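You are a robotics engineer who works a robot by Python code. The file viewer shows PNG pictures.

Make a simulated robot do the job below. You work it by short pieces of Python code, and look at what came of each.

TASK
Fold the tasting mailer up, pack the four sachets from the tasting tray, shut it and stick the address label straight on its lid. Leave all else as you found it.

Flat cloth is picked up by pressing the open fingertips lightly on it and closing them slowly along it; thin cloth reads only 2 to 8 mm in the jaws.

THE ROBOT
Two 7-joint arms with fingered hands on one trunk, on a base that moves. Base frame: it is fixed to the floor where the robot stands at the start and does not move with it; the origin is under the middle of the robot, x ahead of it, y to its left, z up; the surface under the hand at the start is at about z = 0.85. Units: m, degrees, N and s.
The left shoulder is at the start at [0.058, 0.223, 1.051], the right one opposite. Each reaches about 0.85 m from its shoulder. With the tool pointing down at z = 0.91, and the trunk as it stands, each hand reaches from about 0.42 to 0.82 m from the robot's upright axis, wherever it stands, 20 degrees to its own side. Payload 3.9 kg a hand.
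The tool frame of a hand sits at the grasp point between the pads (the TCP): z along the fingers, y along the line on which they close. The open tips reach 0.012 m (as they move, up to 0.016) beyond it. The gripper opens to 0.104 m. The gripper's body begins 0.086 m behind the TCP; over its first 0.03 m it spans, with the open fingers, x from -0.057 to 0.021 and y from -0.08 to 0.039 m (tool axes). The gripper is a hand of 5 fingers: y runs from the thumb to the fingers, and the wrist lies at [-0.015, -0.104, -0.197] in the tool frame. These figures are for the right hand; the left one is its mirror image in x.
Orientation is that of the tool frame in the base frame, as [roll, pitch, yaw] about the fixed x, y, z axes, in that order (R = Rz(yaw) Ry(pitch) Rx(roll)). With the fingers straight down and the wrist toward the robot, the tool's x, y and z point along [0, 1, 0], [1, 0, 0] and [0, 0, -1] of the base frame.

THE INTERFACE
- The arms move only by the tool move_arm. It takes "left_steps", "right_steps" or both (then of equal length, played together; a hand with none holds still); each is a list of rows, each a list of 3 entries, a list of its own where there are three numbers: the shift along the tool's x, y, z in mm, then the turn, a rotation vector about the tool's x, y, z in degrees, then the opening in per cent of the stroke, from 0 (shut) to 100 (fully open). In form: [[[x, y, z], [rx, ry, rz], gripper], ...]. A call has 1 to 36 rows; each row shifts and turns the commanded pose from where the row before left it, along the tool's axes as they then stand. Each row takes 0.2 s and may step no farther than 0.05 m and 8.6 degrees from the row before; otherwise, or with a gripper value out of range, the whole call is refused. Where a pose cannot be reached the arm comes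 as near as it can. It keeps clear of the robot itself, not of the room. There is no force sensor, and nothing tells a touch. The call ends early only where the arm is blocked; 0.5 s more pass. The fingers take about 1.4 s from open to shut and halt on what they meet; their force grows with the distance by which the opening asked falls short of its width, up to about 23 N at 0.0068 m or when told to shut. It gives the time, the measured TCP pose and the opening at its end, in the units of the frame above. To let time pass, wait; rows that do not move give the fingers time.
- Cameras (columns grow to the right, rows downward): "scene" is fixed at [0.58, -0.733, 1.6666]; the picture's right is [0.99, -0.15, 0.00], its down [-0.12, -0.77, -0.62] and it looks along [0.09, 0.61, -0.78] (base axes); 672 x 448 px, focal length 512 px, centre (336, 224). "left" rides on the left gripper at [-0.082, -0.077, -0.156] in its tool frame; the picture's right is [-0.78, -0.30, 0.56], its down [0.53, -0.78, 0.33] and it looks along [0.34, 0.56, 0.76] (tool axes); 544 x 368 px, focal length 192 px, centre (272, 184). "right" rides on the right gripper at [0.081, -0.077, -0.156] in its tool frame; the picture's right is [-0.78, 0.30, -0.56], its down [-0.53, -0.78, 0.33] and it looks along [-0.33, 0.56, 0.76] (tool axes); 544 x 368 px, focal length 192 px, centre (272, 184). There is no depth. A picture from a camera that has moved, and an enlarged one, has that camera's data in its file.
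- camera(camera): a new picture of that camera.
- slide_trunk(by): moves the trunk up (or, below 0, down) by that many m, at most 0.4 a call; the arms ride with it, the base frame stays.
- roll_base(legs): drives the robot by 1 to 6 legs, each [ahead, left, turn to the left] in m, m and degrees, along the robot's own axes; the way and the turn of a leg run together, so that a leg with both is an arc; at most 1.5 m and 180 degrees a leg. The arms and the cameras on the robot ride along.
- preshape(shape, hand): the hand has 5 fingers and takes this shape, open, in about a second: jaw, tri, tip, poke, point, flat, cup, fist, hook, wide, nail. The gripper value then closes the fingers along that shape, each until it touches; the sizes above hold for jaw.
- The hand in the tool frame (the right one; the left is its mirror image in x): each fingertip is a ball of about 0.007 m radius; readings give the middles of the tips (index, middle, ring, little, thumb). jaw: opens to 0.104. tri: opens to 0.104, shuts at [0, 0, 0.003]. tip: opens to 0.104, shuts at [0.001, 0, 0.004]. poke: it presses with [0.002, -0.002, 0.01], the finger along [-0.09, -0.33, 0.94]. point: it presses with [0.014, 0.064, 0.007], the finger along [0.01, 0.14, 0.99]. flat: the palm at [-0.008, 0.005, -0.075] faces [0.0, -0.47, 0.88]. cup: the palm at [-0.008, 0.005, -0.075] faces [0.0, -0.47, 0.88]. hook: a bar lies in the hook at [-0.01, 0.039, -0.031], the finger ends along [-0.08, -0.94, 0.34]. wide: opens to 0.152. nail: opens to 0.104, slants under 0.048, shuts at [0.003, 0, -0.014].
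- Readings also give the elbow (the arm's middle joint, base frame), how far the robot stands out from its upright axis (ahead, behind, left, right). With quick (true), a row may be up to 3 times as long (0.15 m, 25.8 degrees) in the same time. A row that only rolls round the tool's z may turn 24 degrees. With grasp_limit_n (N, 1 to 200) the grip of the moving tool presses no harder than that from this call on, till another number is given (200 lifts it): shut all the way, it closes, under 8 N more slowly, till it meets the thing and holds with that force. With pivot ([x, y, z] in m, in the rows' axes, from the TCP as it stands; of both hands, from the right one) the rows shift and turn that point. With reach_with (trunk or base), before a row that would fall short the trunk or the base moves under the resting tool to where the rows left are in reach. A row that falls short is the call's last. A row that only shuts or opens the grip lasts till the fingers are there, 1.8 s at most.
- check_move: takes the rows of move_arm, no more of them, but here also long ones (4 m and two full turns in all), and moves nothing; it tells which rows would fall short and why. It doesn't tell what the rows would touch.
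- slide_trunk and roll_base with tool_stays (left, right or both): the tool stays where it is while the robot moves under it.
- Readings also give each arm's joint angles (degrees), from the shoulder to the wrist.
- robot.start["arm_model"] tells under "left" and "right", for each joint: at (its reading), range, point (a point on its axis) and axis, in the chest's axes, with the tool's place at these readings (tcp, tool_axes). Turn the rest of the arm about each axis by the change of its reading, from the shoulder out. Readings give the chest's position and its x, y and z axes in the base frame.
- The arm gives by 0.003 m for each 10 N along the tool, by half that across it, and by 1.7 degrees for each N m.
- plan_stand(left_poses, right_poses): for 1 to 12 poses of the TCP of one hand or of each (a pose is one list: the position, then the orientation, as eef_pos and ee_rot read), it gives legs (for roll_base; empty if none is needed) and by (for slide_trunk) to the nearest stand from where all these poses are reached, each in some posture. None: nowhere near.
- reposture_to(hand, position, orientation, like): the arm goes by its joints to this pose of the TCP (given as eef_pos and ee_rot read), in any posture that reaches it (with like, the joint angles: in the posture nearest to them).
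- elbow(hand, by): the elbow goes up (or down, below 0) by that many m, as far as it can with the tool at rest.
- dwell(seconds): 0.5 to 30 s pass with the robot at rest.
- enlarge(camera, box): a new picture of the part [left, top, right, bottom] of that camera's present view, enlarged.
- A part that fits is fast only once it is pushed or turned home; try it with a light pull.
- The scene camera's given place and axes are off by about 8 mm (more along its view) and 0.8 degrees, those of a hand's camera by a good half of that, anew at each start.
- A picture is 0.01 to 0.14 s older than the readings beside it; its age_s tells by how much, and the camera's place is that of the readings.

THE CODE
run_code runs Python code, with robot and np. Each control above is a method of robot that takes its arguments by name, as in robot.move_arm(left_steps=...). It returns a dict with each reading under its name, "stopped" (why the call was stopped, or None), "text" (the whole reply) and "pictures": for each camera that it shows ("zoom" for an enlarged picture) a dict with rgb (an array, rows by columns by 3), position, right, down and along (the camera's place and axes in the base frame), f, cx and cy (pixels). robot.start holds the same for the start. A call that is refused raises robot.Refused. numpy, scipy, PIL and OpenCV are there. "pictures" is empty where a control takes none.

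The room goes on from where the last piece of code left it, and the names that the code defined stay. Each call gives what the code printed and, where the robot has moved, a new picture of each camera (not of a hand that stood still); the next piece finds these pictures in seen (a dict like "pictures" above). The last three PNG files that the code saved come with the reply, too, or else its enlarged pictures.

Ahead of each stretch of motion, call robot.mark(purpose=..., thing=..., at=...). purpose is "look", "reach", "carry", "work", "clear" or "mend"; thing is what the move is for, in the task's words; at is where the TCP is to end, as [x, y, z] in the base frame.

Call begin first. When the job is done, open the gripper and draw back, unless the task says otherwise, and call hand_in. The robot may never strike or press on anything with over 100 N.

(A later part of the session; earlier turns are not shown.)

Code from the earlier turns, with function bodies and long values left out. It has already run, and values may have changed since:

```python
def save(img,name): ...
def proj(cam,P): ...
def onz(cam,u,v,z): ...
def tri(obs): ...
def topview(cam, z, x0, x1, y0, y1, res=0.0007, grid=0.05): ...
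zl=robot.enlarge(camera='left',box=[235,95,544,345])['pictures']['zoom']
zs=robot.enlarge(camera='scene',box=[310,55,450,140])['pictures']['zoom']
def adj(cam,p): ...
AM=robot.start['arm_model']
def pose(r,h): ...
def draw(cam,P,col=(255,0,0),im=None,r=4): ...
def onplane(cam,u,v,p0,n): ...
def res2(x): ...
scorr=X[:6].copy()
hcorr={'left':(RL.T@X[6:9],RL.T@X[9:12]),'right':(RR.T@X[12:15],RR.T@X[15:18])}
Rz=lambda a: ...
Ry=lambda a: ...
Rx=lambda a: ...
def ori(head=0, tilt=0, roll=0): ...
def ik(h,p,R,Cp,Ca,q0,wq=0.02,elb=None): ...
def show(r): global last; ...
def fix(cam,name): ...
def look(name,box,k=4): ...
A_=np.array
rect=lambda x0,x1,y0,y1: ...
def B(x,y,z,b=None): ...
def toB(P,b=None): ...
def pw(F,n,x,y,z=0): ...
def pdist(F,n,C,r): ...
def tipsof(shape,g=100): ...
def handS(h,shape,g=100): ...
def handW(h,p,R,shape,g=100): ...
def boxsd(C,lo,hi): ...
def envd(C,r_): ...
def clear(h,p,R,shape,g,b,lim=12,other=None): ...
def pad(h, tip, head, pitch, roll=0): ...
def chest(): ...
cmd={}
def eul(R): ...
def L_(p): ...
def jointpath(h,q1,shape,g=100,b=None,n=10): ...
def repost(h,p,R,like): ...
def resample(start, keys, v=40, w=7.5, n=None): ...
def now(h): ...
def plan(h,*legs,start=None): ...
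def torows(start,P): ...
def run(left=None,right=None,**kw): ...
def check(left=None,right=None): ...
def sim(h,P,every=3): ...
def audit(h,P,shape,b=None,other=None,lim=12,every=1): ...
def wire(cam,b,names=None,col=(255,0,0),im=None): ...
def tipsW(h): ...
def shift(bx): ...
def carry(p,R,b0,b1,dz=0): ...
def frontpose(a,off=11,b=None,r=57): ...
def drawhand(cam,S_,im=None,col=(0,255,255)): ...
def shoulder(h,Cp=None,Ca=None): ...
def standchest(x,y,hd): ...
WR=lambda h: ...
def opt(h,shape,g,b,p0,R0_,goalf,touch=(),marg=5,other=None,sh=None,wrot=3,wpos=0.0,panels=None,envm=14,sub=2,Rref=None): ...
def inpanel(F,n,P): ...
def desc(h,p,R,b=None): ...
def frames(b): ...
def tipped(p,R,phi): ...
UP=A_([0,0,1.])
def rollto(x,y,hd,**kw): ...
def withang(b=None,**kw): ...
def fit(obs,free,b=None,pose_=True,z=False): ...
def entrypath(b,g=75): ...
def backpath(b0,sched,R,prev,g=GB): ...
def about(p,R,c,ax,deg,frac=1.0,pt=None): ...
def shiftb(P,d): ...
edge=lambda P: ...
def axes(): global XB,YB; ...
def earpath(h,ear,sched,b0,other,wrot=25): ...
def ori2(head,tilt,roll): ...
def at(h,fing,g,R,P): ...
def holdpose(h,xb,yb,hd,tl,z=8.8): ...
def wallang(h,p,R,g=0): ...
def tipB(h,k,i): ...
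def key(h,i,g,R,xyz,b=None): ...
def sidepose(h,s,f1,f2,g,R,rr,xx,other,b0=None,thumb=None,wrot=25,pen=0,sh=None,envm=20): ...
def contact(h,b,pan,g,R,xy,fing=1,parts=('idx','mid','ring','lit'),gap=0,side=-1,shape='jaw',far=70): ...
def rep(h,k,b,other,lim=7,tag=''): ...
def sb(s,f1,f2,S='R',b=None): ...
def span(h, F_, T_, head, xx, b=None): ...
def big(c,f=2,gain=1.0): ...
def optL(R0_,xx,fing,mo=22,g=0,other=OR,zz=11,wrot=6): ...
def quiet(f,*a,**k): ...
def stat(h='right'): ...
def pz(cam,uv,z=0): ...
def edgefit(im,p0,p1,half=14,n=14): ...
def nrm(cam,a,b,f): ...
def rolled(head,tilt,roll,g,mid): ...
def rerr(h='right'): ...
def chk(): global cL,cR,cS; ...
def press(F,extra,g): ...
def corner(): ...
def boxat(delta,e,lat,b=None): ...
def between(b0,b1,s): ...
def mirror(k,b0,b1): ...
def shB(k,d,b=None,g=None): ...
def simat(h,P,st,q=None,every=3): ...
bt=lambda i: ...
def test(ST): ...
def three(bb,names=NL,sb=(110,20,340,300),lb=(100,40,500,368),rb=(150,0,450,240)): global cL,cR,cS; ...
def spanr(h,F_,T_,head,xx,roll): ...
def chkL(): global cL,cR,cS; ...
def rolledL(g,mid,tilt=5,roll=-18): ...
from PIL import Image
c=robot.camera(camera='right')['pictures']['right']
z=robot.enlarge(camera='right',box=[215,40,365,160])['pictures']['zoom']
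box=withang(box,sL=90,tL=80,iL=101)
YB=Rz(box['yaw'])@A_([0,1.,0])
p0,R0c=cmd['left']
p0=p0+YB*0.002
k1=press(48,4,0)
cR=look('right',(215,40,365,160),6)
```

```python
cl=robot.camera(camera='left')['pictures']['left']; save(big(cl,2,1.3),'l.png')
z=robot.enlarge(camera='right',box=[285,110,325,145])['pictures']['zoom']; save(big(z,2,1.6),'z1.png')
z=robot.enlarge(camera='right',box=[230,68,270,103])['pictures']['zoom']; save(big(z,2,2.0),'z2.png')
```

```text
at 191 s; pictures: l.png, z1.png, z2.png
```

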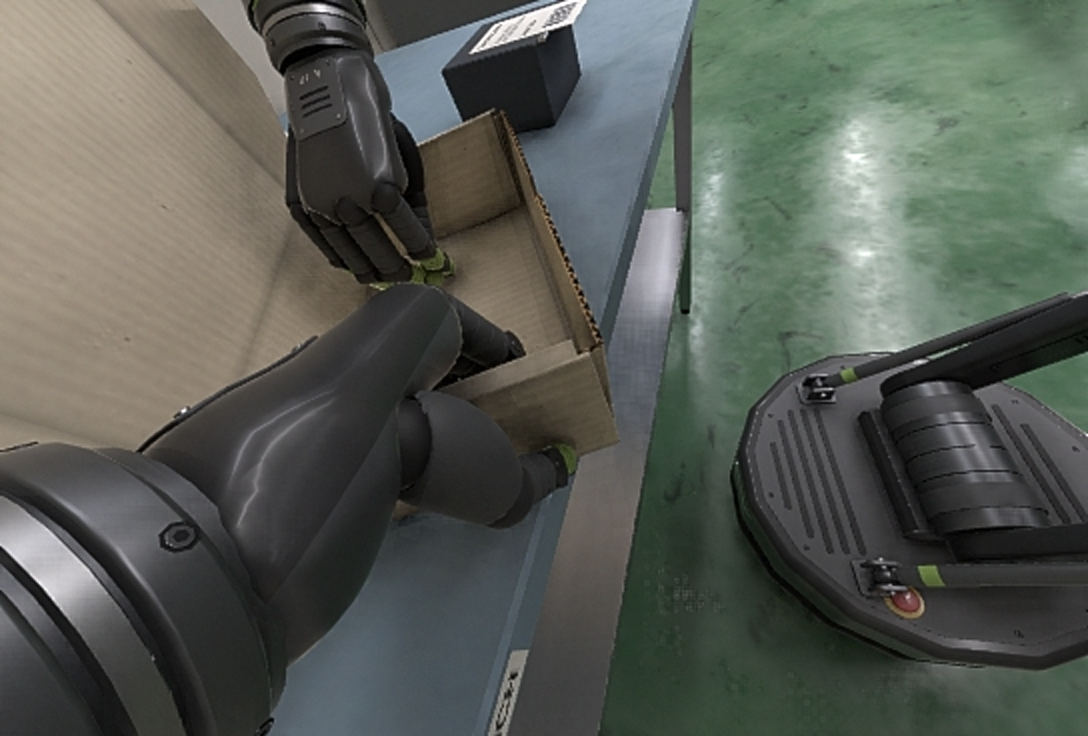

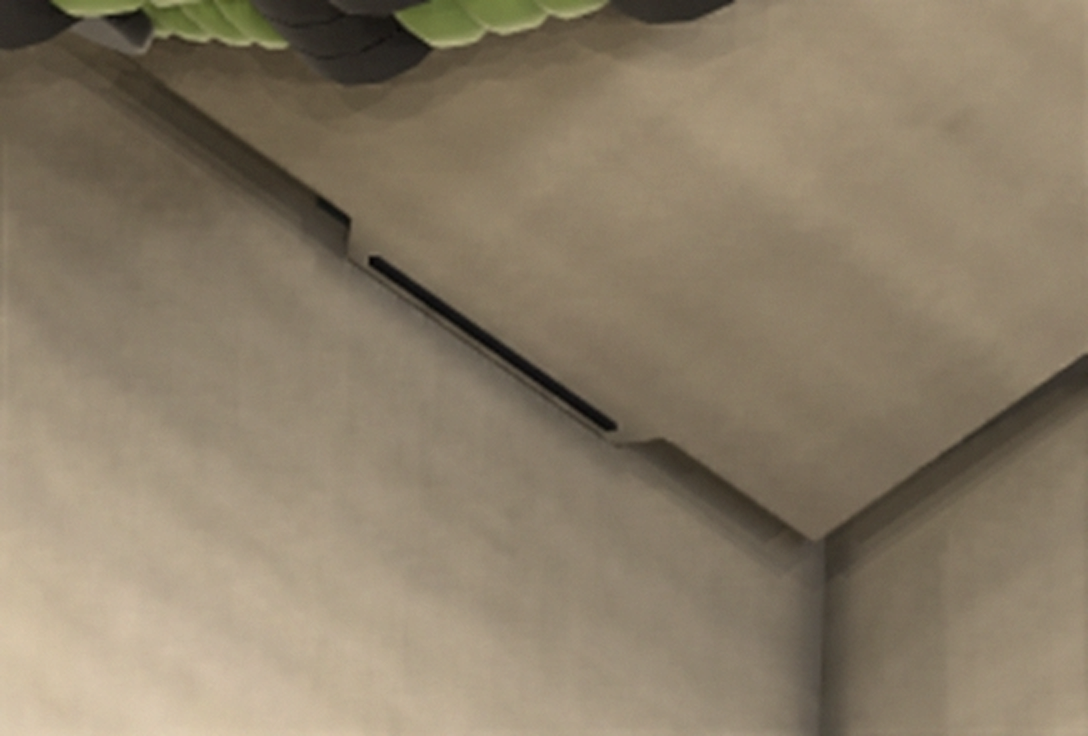

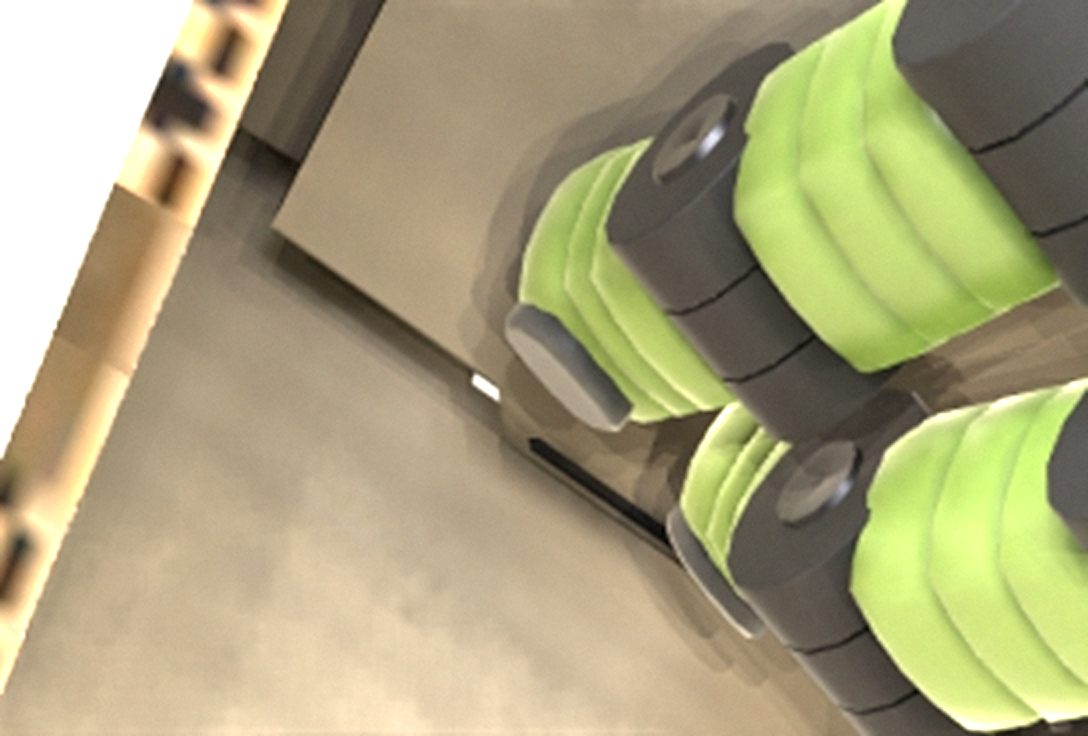

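```python
z=robot.enlarge(camera='left',box=[210,90,270,130])['pictures']['zoom']; save(big(z,2,1.6),'z1.png')
z=robot.enlarge(camera='left',box=[220,160,320,240])['pictures']['zoom']; save(big(z,2,1.6),'z2.png')
print(last['left_fingertips'],last['left_joint angles'])
```

```text
[[-0.0044, 0.0098, 0.002], [0.0102, 0.0102, 0.0035], [0.0282, 0.013, -0.0004], [0.0435, 0.0156, -0.0126], [-0.0006, -0.0125, 0.0021]] [91.1, 50.7, -119.2, 85.8, -33.1, 45.3, 117.7]
at 191 s; pictures: z1.png, z2.png
```

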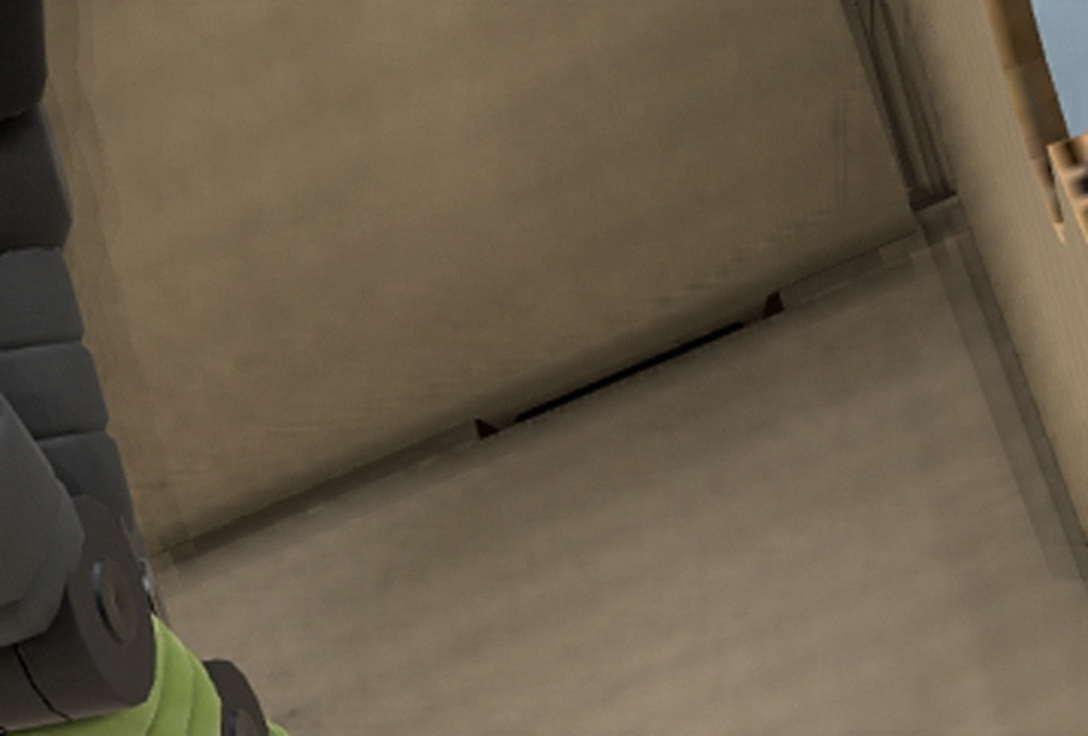

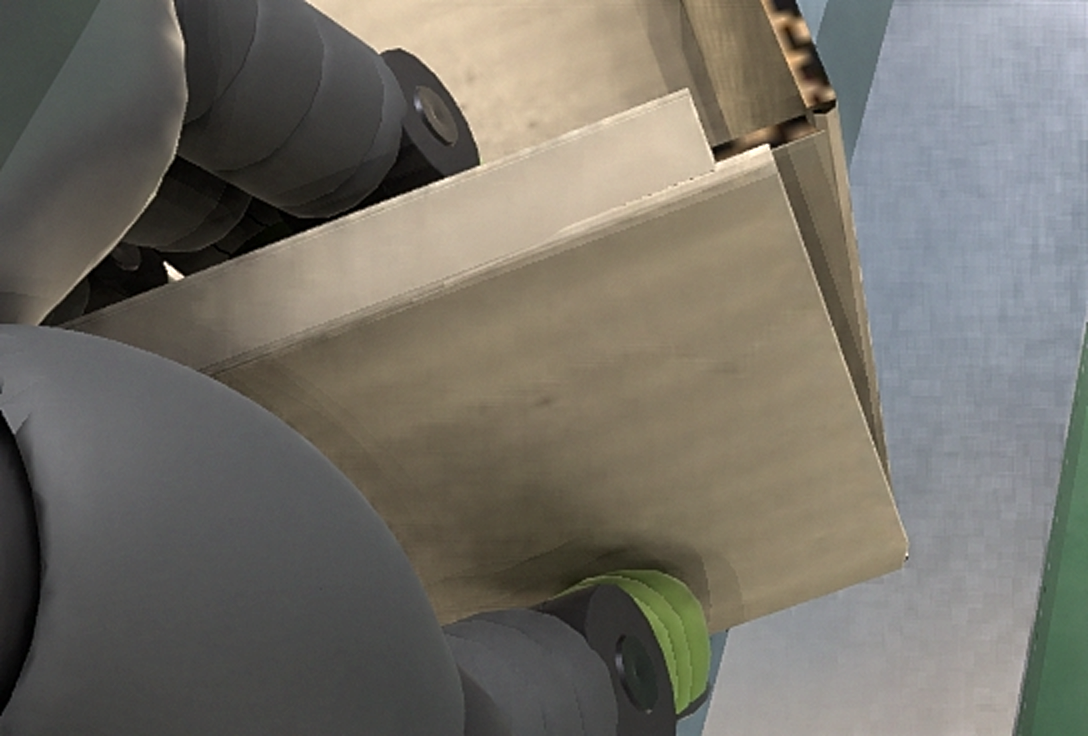

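```python
k1=(p0+YB*0.003+UP*0.0005,R0c,0)
robot.mark(purpose='work',thing='mailer left side tabs',at=L_(k1[0]))
r=quiet(run,left=plan('left',([k1],6,2.5)))
stat('left');print(rerr('left'))
z=robot.enlarge(camera='right',box=[285,110,325,145])['pictures']['zoom']; save(big(z,2,1.6),'z1.png')
z=robot.enlarge(camera='right',box=[230,68,270,103])['pictures']['zoom']; save(big(z,2,2.0),'z2.png')
```

```text
t 192.0 err [ 0.4 -4.5 -0.3] other [-0.   0.3  9. ] w 0.0089 tips y [109.9 108.5 108.6 106.7 127.6] z [16.4 11.5 11.1 19.  14.4] tool y [ 8.5 10.9 12.2 16.2 -8.9]
[ 0.2 -0.2 -0.6]
at 192 s; pictures: scene, left, z1.png, z2.png
```

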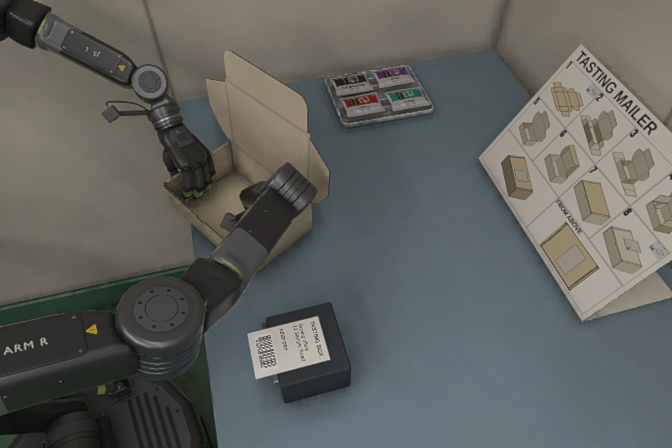

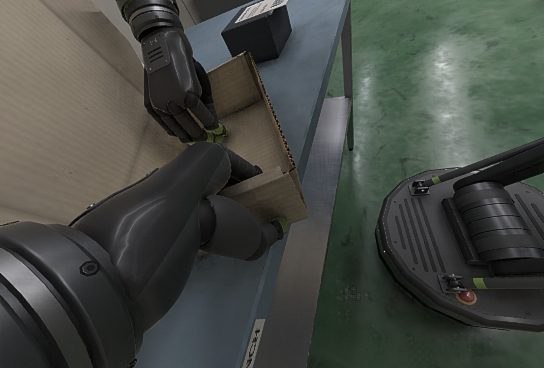

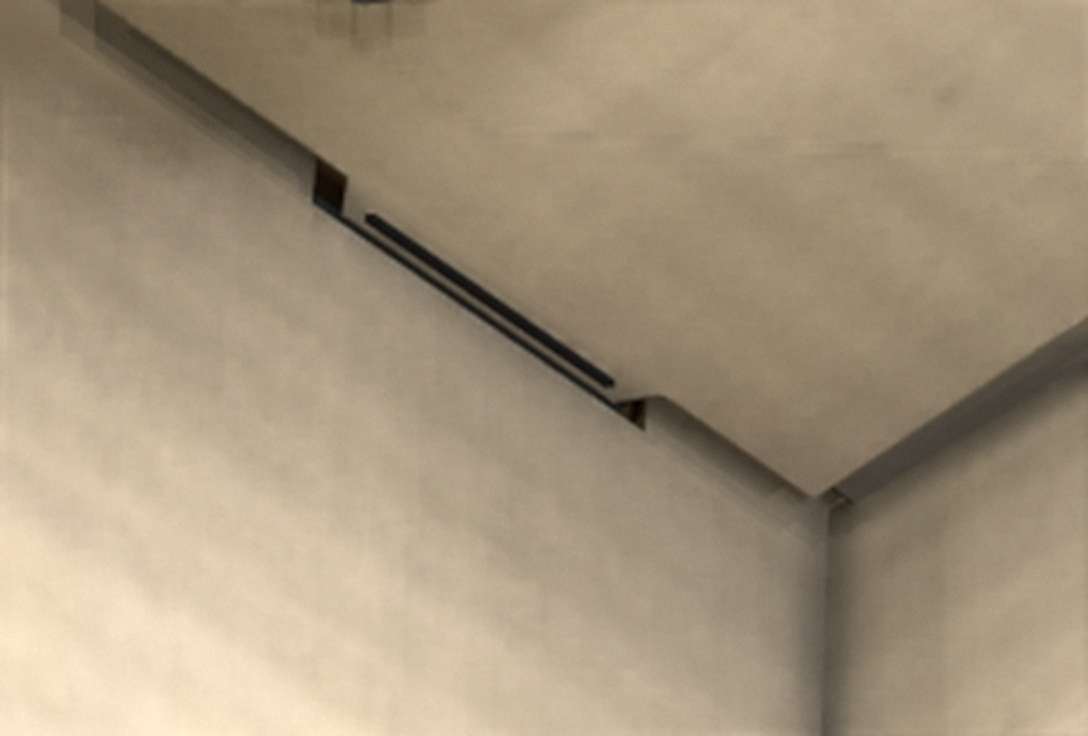

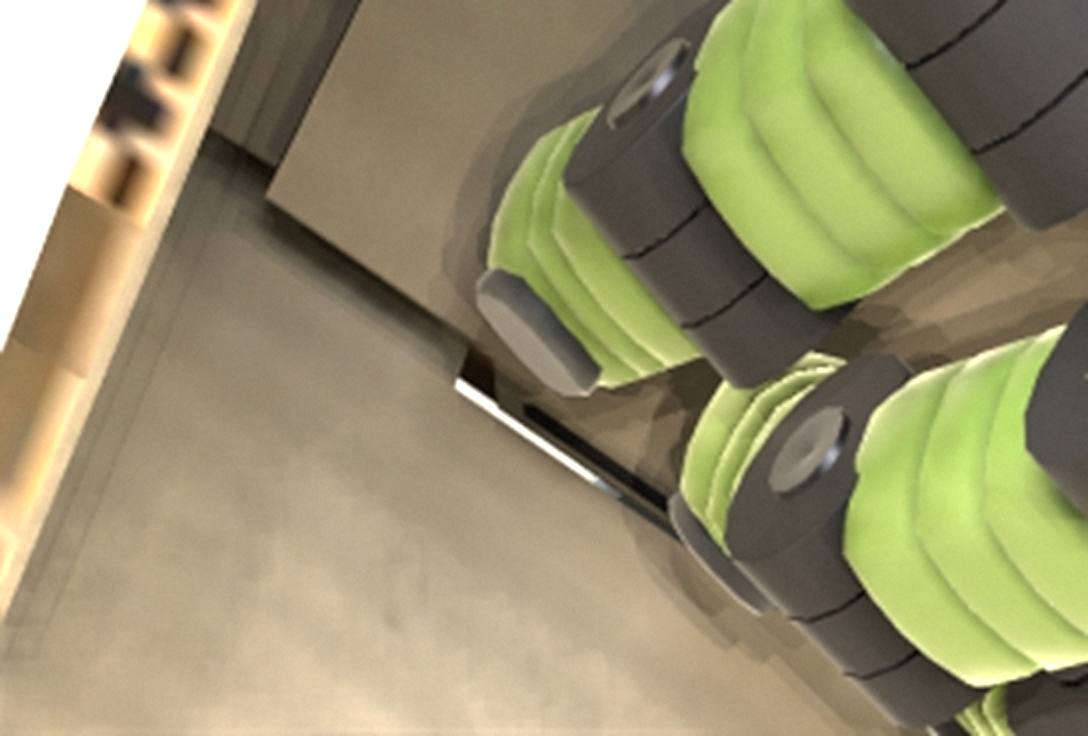

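```python
p0=p0+YB*0.001
k1=press(45,4,0)
robot.mark(purpose='work',thing='mailer left side tabs',at=L_(k1[0]))
r=quiet(run,left=plan('left',([k1],5,2.5)))
stat('left');print(rerr('left'))
z=robot.enlarge(camera='right',box=[285,110,325,145])['pictures']['zoom']; save(big(z,2,1.6),'z1.png')
z=robot.enlarge(camera='right',box=[230,68,270,103])['pictures']['zoom']; save(big(z,2,2.0),'z2.png')
```

```text
t 193.1 err [-0.3 -2.5  9.8] other [ 0.  -0.1  8.4] w 0.0083 tips y [109.5 109.4 108.4 107.7 129.1] z [15.4 10.7 10.6 16.  13.6] tool y [  9.    9.8  12.   14.9 -10.4]
[-0.4 -5.  -0.9]
at 193 s; pictures: scene, left, z1.png, z2.png
```

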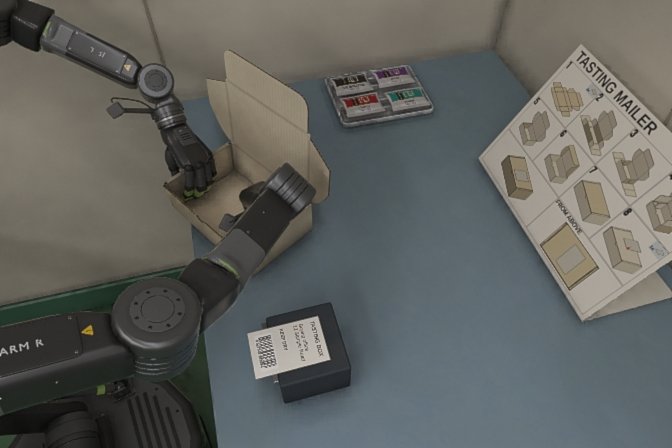

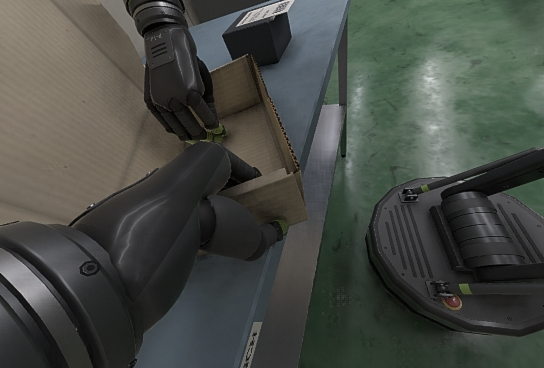

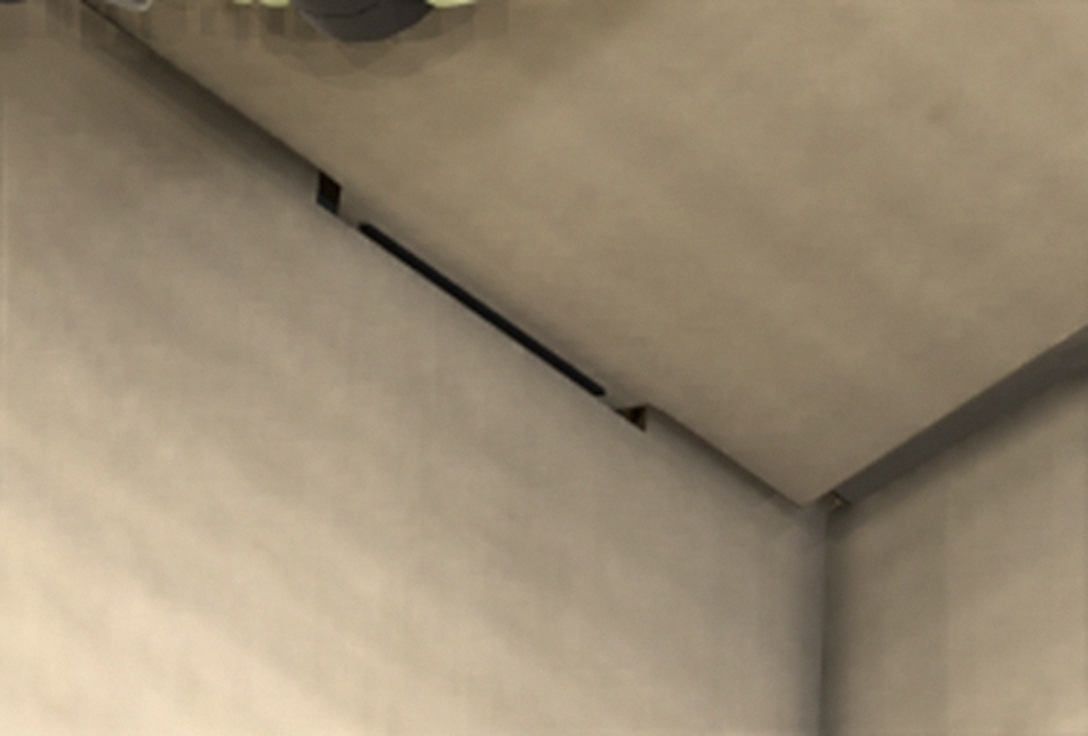

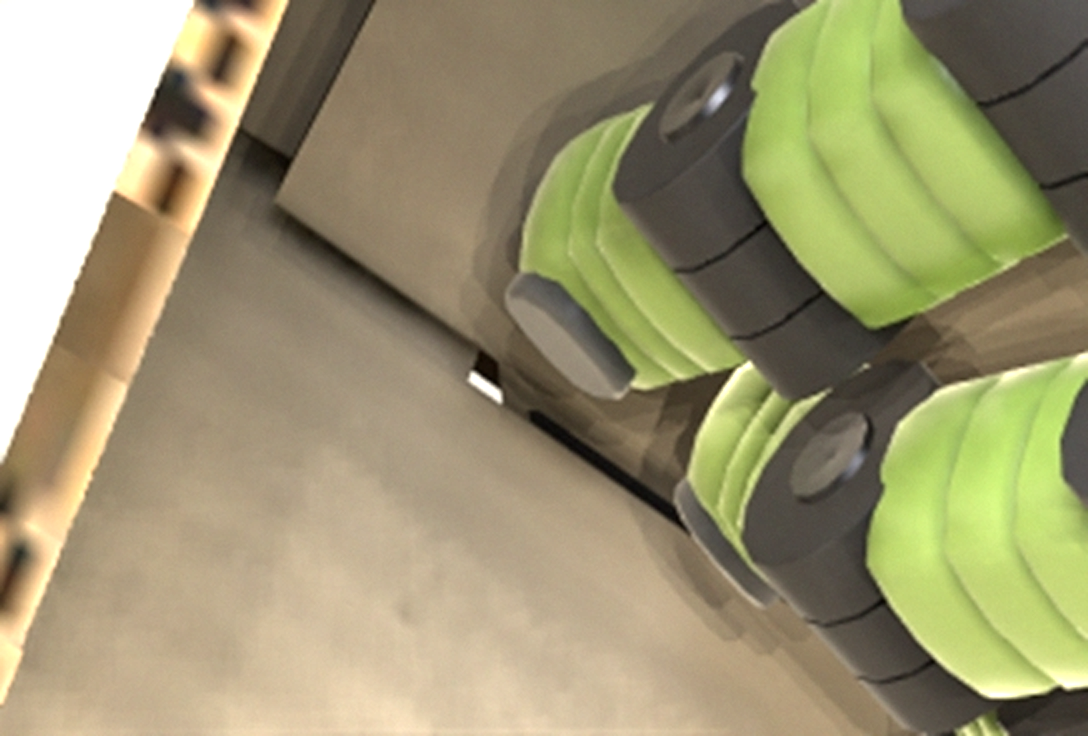

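```python
cT=look('scene',(315,55,445,135),6); save(big(cT,1.6,1.5),'a.png')
cC=look('scene',(470,40,672,330),4); save(big(cC,1,1.4),'b.png')
print(robot.start['text'][:2500])
print(last['text'][:2500])
```

```text
time_s: 0.0
left_eef_pos: [0.5031, -0.0264, 1.1388]
left_ee_rot: [-180.0, 0.0, 90.1]
left_gripper_width: 0.1037
left_shape: jaw
left_fingertips: [[-0.0057, 0.058, 0.0036], [0.0111, 0.0585, 0.0032], [0.0278, 0.06, -0.0008], [0.0443, 0.057, -0.0187], [0.0005, -0.0587, 0.0016]]
left_joint angles: [119.8, 6.5, -61.3, 82.0, 68.1, -112.7, 66.9]
left_elbow: [0.3605, 0.2409, 1.1712]
right_eef_pos: [0.3711, -0.305, 1.1162]
right_ee_rot: [179.9, -0.1, 90.0]
right_gripper_width: 0.1037
right_shape: jaw
right_fingertips: [[0.0059, 0.0581, 0.0024], [-0.0103, 0.0586, 0.0038], [-0.0283, 0.0584, 0.0005], [-0.0427, 0.0573, -0.0195], [0.0004, -0.0592, 0.002]]
right_joint angles: [26.1, 127.2, 19.6, 120.0, 118.7, -69.4, 37.8]
right_elbow: [0.0184, -0.4793, 1.252]
trunk travel left (down, up): [-0.175, 0.216]
robot x, y, heading: [0.0032, -0.0026, 0.1]
stands out: [0.58, 0.424, 0.314, 0.563]
chest position: [0.0207, -0.0028, 1.0563]
chest axes: [[0.9859, 0.0003, -0.1676], [0.0, 1.0, 0.0016], [0.1676, -0.0016, 0.9859]]
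time_s: 193.1
left_eef_pos: [0.3742, 0.0139, 0.869]
left_ee_rot: [174.7, 18.8, 39.6]
left_gripper_width: 0.0083
left_shape: jaw
left_fingertips: [[-0.004, 0.009, 0.0034], [0.0103, 0.0098, 0.0035], [0.0255, 0.012, -0.0013], [0.043, 0.0149, -0.0128], [0.0003, -0.0104, 0.002]]
left_joint angles: [91.0, 51.2, -119.1, 86.3, -33.3, 44.9, 117.9]
left_elbow: [0.0957, 0.2098, 1.1911]
right_eef_pos: [0.524, -0.0961, 0.8608]
right_ee_rot: [179.7, 0.4, -153.3]
right_gripper_width: 0.0
right_shape: jaw
right_fingertips: [[0.0036, -0.0027, -0.0012], [-0.011, -0.005, -0.0009], [-0.0275, 0.0049, -0.0004], [-0.0431, 0.0061, -0.0127], [-0.0021, 0.011, -0.0042]]
right_joint angles: [75.5, 5.7, -86.2, 45.0, -67.7, 63.3, 110.2]
right_elbow: [0.4108, -0.4289, 1.1118]
left joints allow a turn about the tool's z of: [310.0, -30.0]
trunk travel left (down, up): [-0.315, 0.076]
robot x, y, heading: [0.023, -0.3096, 18.4]
stands out: [0.623, 0.361, 0.544, 0.305]
chest position: [-0.0018, -0.3169, 1.1987]
chest axes: [[0.9477, 0.3186, -0.02], [-0.3187, 0.9479, -0.0006], [0.0188, 0.0069, 0.9998]]
at 193 s; pictures: a.png, b.png
```

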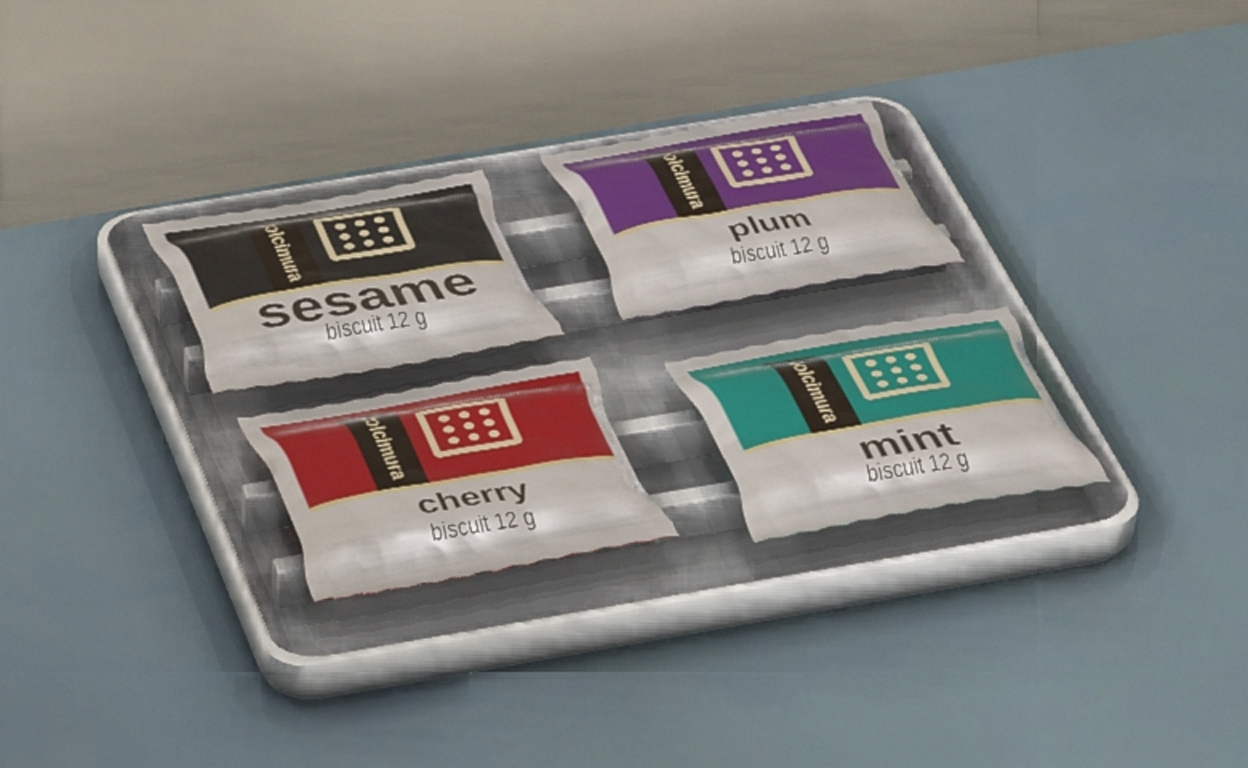

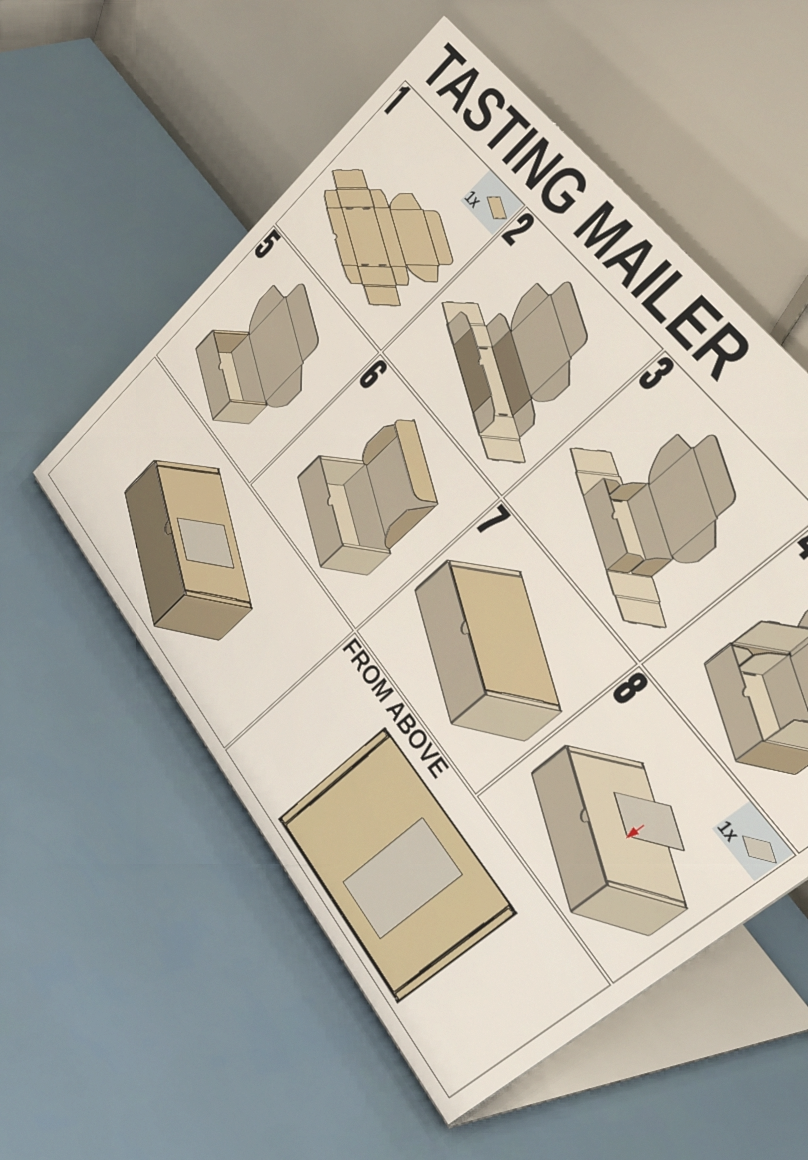

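```python
cands=[]
for k,v in list(globals().items()):
    if isinstance(v,dict) and 'rgb' in v and 'position' in v:
        try:
            P=A_([0.85,0.3,0.86]); 
            if (P-v['position'])@v['along']>0:
                uv=proj(v,P)[0]; h,w=v['rgb'].shape[:2]
                if 0<uv[0]<w and 0<uv[1]<h: cands.append(k); print(k,A_(v['position']).round(2),round(v['f']),v['rgb'].shape,uv.round())
        except Exception as e: pass
for k,v in robot.start['pictures'].items(): print(k,A_(v['position']).round(2),proj(v,[0.85,0.3,0.86]).round())
```

```text
c [ 0.49 -0.2   1.02] 192 (368, 544, 3) [447. 237.]
z2 [ 0.58 -0.73  1.67] 804 (448, 672, 3) [213.  84.]
sc [ 0.58 -0.73  1.67] 512 (448, 672, 3) [380.  94.]
zl [ 0.43 -0.11  1.3 ] 282 (368, 544, 3) [ 64. 144.]
zs [ 0.58 -0.73  1.67] 2456 (448, 672, 3) [335. 205.]
SC [ 0.58 -0.74  1.66] 512 (448, 672, 3) [381.  90.]
full [ 0.58 -0.74  1.66] 1535 (1254, 1230, 3) [694. 181.]
cT [ 0.58 -0.73  1.66] 3070 (480, 780, 3) [398. 216.]
scene [ 0.58 -0.73  1.67] [[380.  94.]]
right [ 0.29 -0.22  1.27] [[ 70. -63.]]
left [ 0.43 -0.11  1.3 ] [[218. 193.]]
at 193 s; pictures: none, as the robot has not moved
```

```python
save(big(zs,2,1.5),'a.png')
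save(big(dict(rgb=zl['rgb'][90:210,0:150]),8,1.3),'b.png')
sl=robot.start['pictures']['left']
save(big(dict(rgb=sl['rgb'][160:240,180:260]),12,1.3),'c.png')
print(hcorr,scorr)
```

```text
{'left': (array([0.0019, 0.0018, 0.0036]), array([ 0.0014,  0.0009, -0.0042])), 'right': (array([ 0.0011,  0.0026, -0.0053]), array([-0.0046, -0.0018,  0.0016]))} [-0.0016 -0.001  -0.0052 -0.0004  0.0029 -0.0004]
at 193 s; pictures: a.png, b.png, c.png
```

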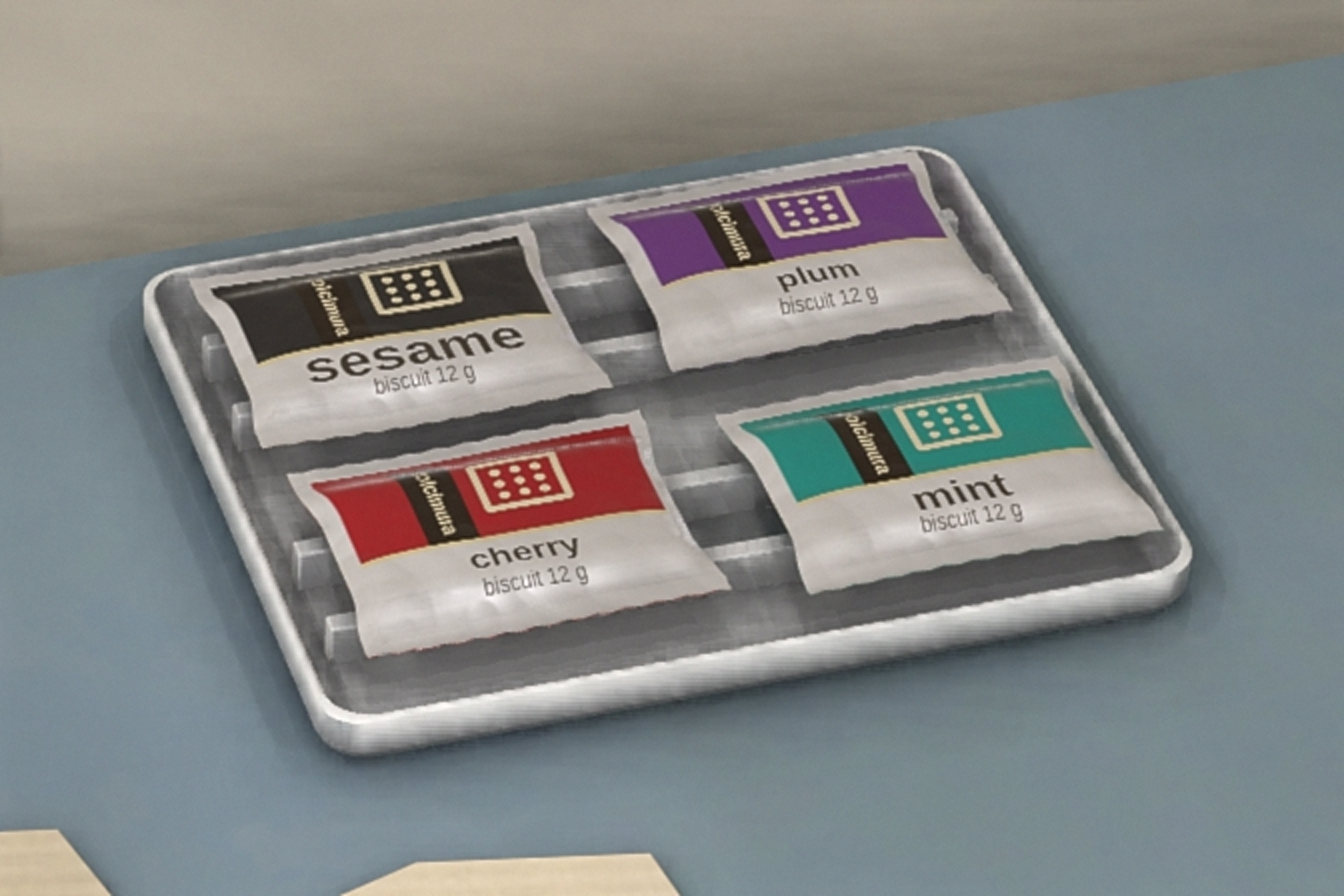

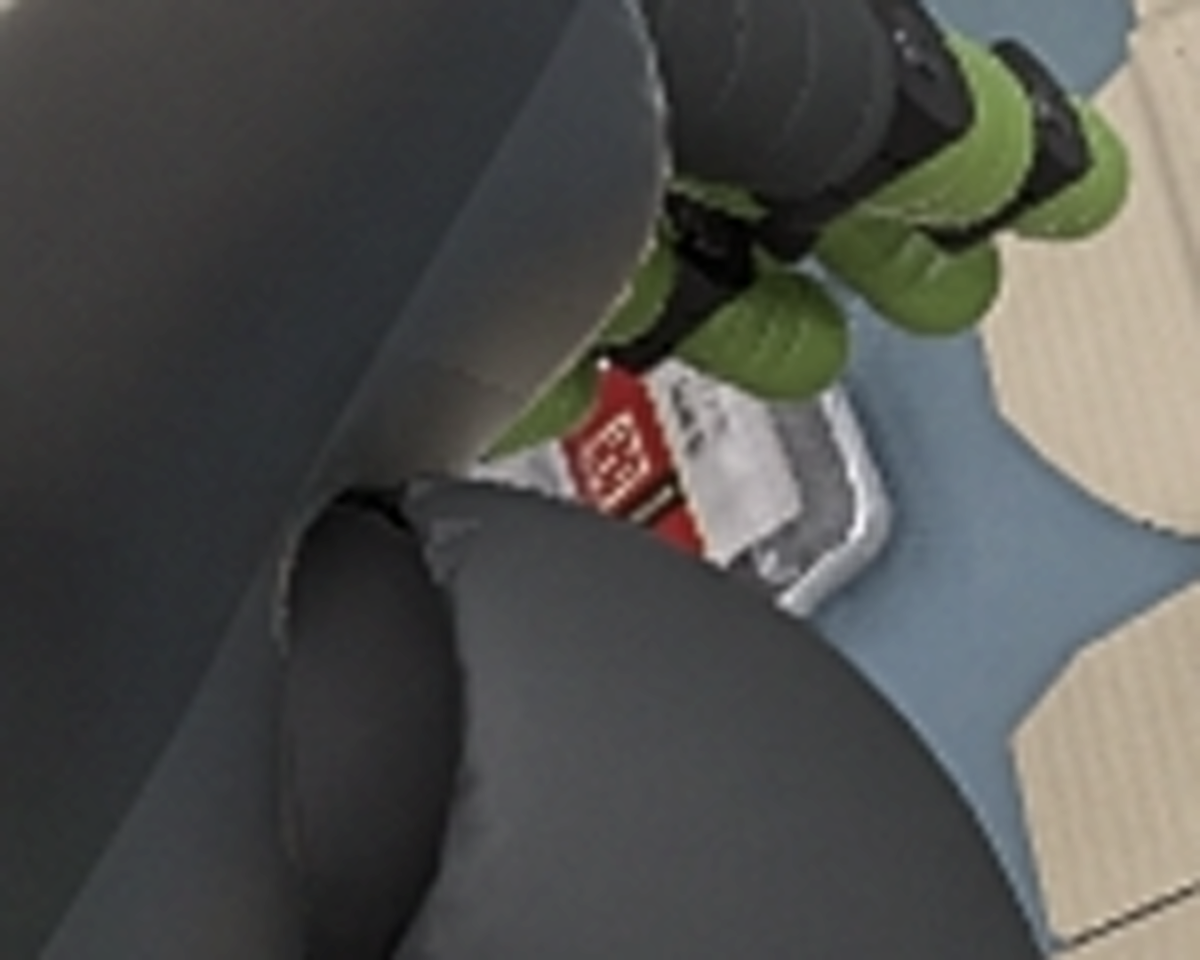

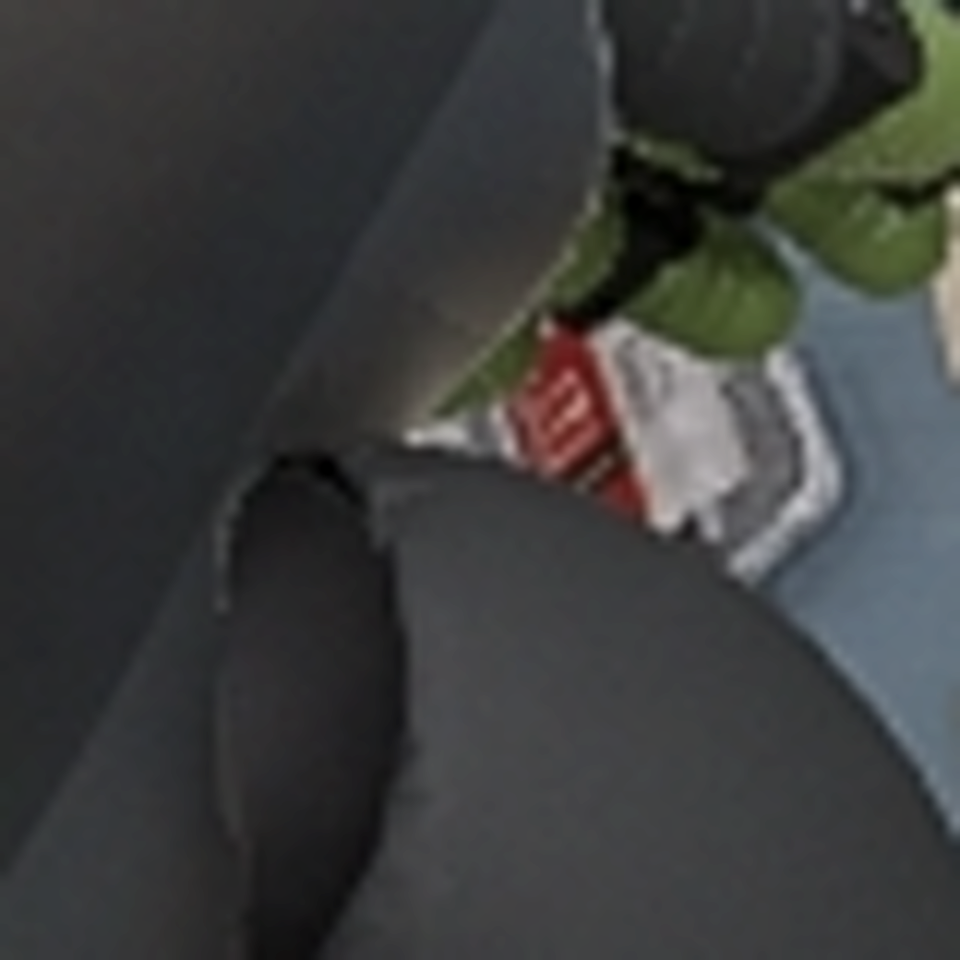

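```python
p_,R_=pose(robot.start,'left'); dp,dr=hcorr['left']; zl2=adj(zl,np.r_[R_@dp,R_@dr]); zs2=adj(zs,scorr)
print(tri([(zl2,802/8,90+512/8),(zs2,367/2,657/2)]))
print(tri([(zl2,613/8,90+463/8),(zs2,517/2,481/2)]))
S={'cherry':[(313,600),(680,535),(592,358),(238,417)],'sesame':[(213,393),(565,333),(486,171),(143,223)],'mint':[(755,541),(1110,482),(1012,306),(665,361)],'plum':[(620,319),(965,261),(875,101),(541,153)]}
for z in (0.868,0.875):
  for k,v in S.items():
    P=A_([onz(cT,u/1.6,w/1.6,z) for u,w in v]); print(z,k,P.mean(0).round(4),[round(np.linalg.norm(P[i]-P[(i+1)%4])*1000,1) for i in range(4)],round(np.degrees(np.arctan2(*(P[1]+P[2]-P[0]-P[3])[[1,0]])),1))
for nm,uv,z in [('rimNR',(300,657),0.862),('rimFR',(1110,522),.862),('rimNL',(130,211),.862),('rimFL',(870,97),.862),('botNR',(305,697),.85),('botFR',(1110,562),.85),('wall',(60,224),.85),('wall2',(1200,28),.85)]:
    print(nm,onz(cT,uv[0]/1.6,uv[1]/1.6,z).round(4))
print(robot.plan_stand.__doc__)
for nm,(x,y) in dict(cherry=(0.785,0.235),mint=(0.905,0.25),plum=(0.885,0.335)).items():
  for hd,tl in [(7,0),(7,30),(97,0),(-83,0)]:
    r=robot.plan_stand(left_poses=[[x,y,0.872]+eul(ori(hd,tl,0))])
    print(nm,hd,tl,r['text'][:300])
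```

```text
(array([0.7479, 0.1953, 0.8692]), [np.float64(0.0003206531082330785), np.float64(0.0003206531082328791)])
(array([0.7953, 0.2489, 0.8759]), [np.float64(0.0006921642185129666), np.float64(0.0006921642185129444)])
0.868 cherry [0.7913 0.2446 0.868 ] [np.float64(95.3), np.float64(73.4), np.float64(94.9), np.float64(74.0)] 6.0
0.868 sesame [0.7792 0.3289 0.868 ] [np.float64(94.9), np.float64(72.7), np.float64(95.0), np.float64(74.6)] 5.7
0.868 mint [0.9038 0.2493 0.868 ] [np.float64(94.0), np.float64(74.2), np.float64(94.9), np.float64(74.4)] 5.2
0.868 plum [0.8896 0.3431 0.868 ] [np.float64(95.6), np.float64(73.7), np.float64(95.2), np.float64(74.7)] 5.8
0.875 cherry [0.7894 0.236  0.875 ] [np.float64(94.5), np.float64(72.8), np.float64(94.0), np.float64(73.3)] 6.0
0.875 sesame [0.7774 0.3195 0.875 ] [np.float64(94.1), np.float64(72.0), np.float64(94.1), np.float64(73.9)] 5.7
0.875 mint [0.901  0.2406 0.875 ] [np.float64(93.2), np.float64(73.5), np.float64(94.0), np.float64(73.7)] 5.2
0.875 plum [0.8869 0.3336 0.875 ] [np.float64(94.7), np.float64(73.1), np.float64(94.3), np.float64(74.0)] 5.8
rimNR [0.7422 0.1892 0.862 ]
rimFR [0.9526 0.2084 0.862 ]
rimNL [0.7267 0.3754 0.862 ]
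rimFL [0.9355 0.3951 0.862 ]
botNR [0.7434 0.1881 0.85  ]
botFR [0.954  0.2073 0.85  ]
wall [0.7093 0.3892 0.85  ]
wall2 [1.0411 0.4298 0.85  ]
None
cherry 7 0 legs: [[0.3, 0.0, 0.0]]
by: 0.0
cherry 7 30 legs: [[0.15, 0.0, 0.0]]
by: -0.2
cherry 97 0 legs: [[0.3, 0.0, 0.0], [0.0, 0.0, -15.0]]
by: 0.0
cherry -83 0 legs: [[0.3, 0.225, 0.0], [0.0, 0.0, -30.0]]
by: -0.1
mint 7 0 legs: [[0.3, 0.075, 0.0], [0.0, 0.0, -30.0]]
by: 0.0
mint 7 30 legs: [[0.3, 0.0, 0.0]]
by: -0.1
mint 97 0 legs: [[0.3, 0.225, 0.0], [0.0, 0.0, -60.0]]
by: 0.0
mint -83 0 legs: [[0.3, 0.225, 0.0], [0.0, 0.0, -60.0]]
by: 0.0
plum 7 0 legs: [[0.3, 0.225, 0.0], [0.0, 0.0, -30.0]]
by: -0.1
plum 7 30 legs: [[0.225, 0.15, 0.0], [0.0, 0.0, -15.0]]
by: -0.2
plum 97 0 legs: [[0.3, 0.225, 0.0], [0.0, 0.0, -60.0]]
by: 0.0
plum -83 0 legs: [[0.3, 0.225, 0.0], [0.0, 0.0, -60.0]]
by: 0.0
at 193 s; pictures: scene
```

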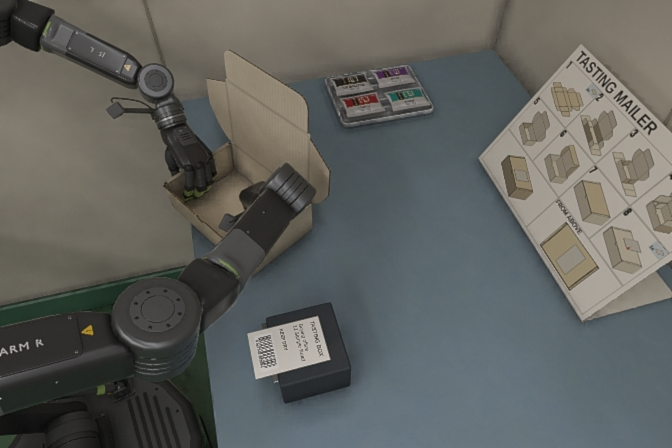

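```python
cl=look('left',(280,0,544,368),3); save(big(cl,1,1.2),'a.png')
for z in (0.0,0.25):
    save(big(dict(rgb=topview(cl,z,-0.45,0.75,-1.0,0.45,res=0.0015,grid=0.1)),1,1.2),'tv%d.png'%(z*100))
print(AM['left']['range'],AM['right']['range']); print(np.round(AM['left']['point'],3))
```

```text
[[-66.0, 170.0], [-23.0, 147.0], [-147.0, 147.0], [2.0, 144.0], [-164.0, 164.0], [-115.0, 115.0], [-172.0, 172.0]] [[-66.0, 170.0], [-23.0, 147.0], [-147.0, 147.0], [2.0, 144.0], [-164.0, 164.0], [-115.0, 115.0], [-172.0, 172.0]]
[[ 0.039  0.155  0.   ]
 [ 0.039  0.225  0.   ]
 [ 0.124  0.236  0.049]
 [ 0.318  0.244  0.172]
 [ 0.332  0.167  0.231]
 [ 0.326 -0.007  0.341]
 [ 0.366 -0.007  0.303]]
at 193 s; pictures: a.png, tv0.png, tv25.png
```

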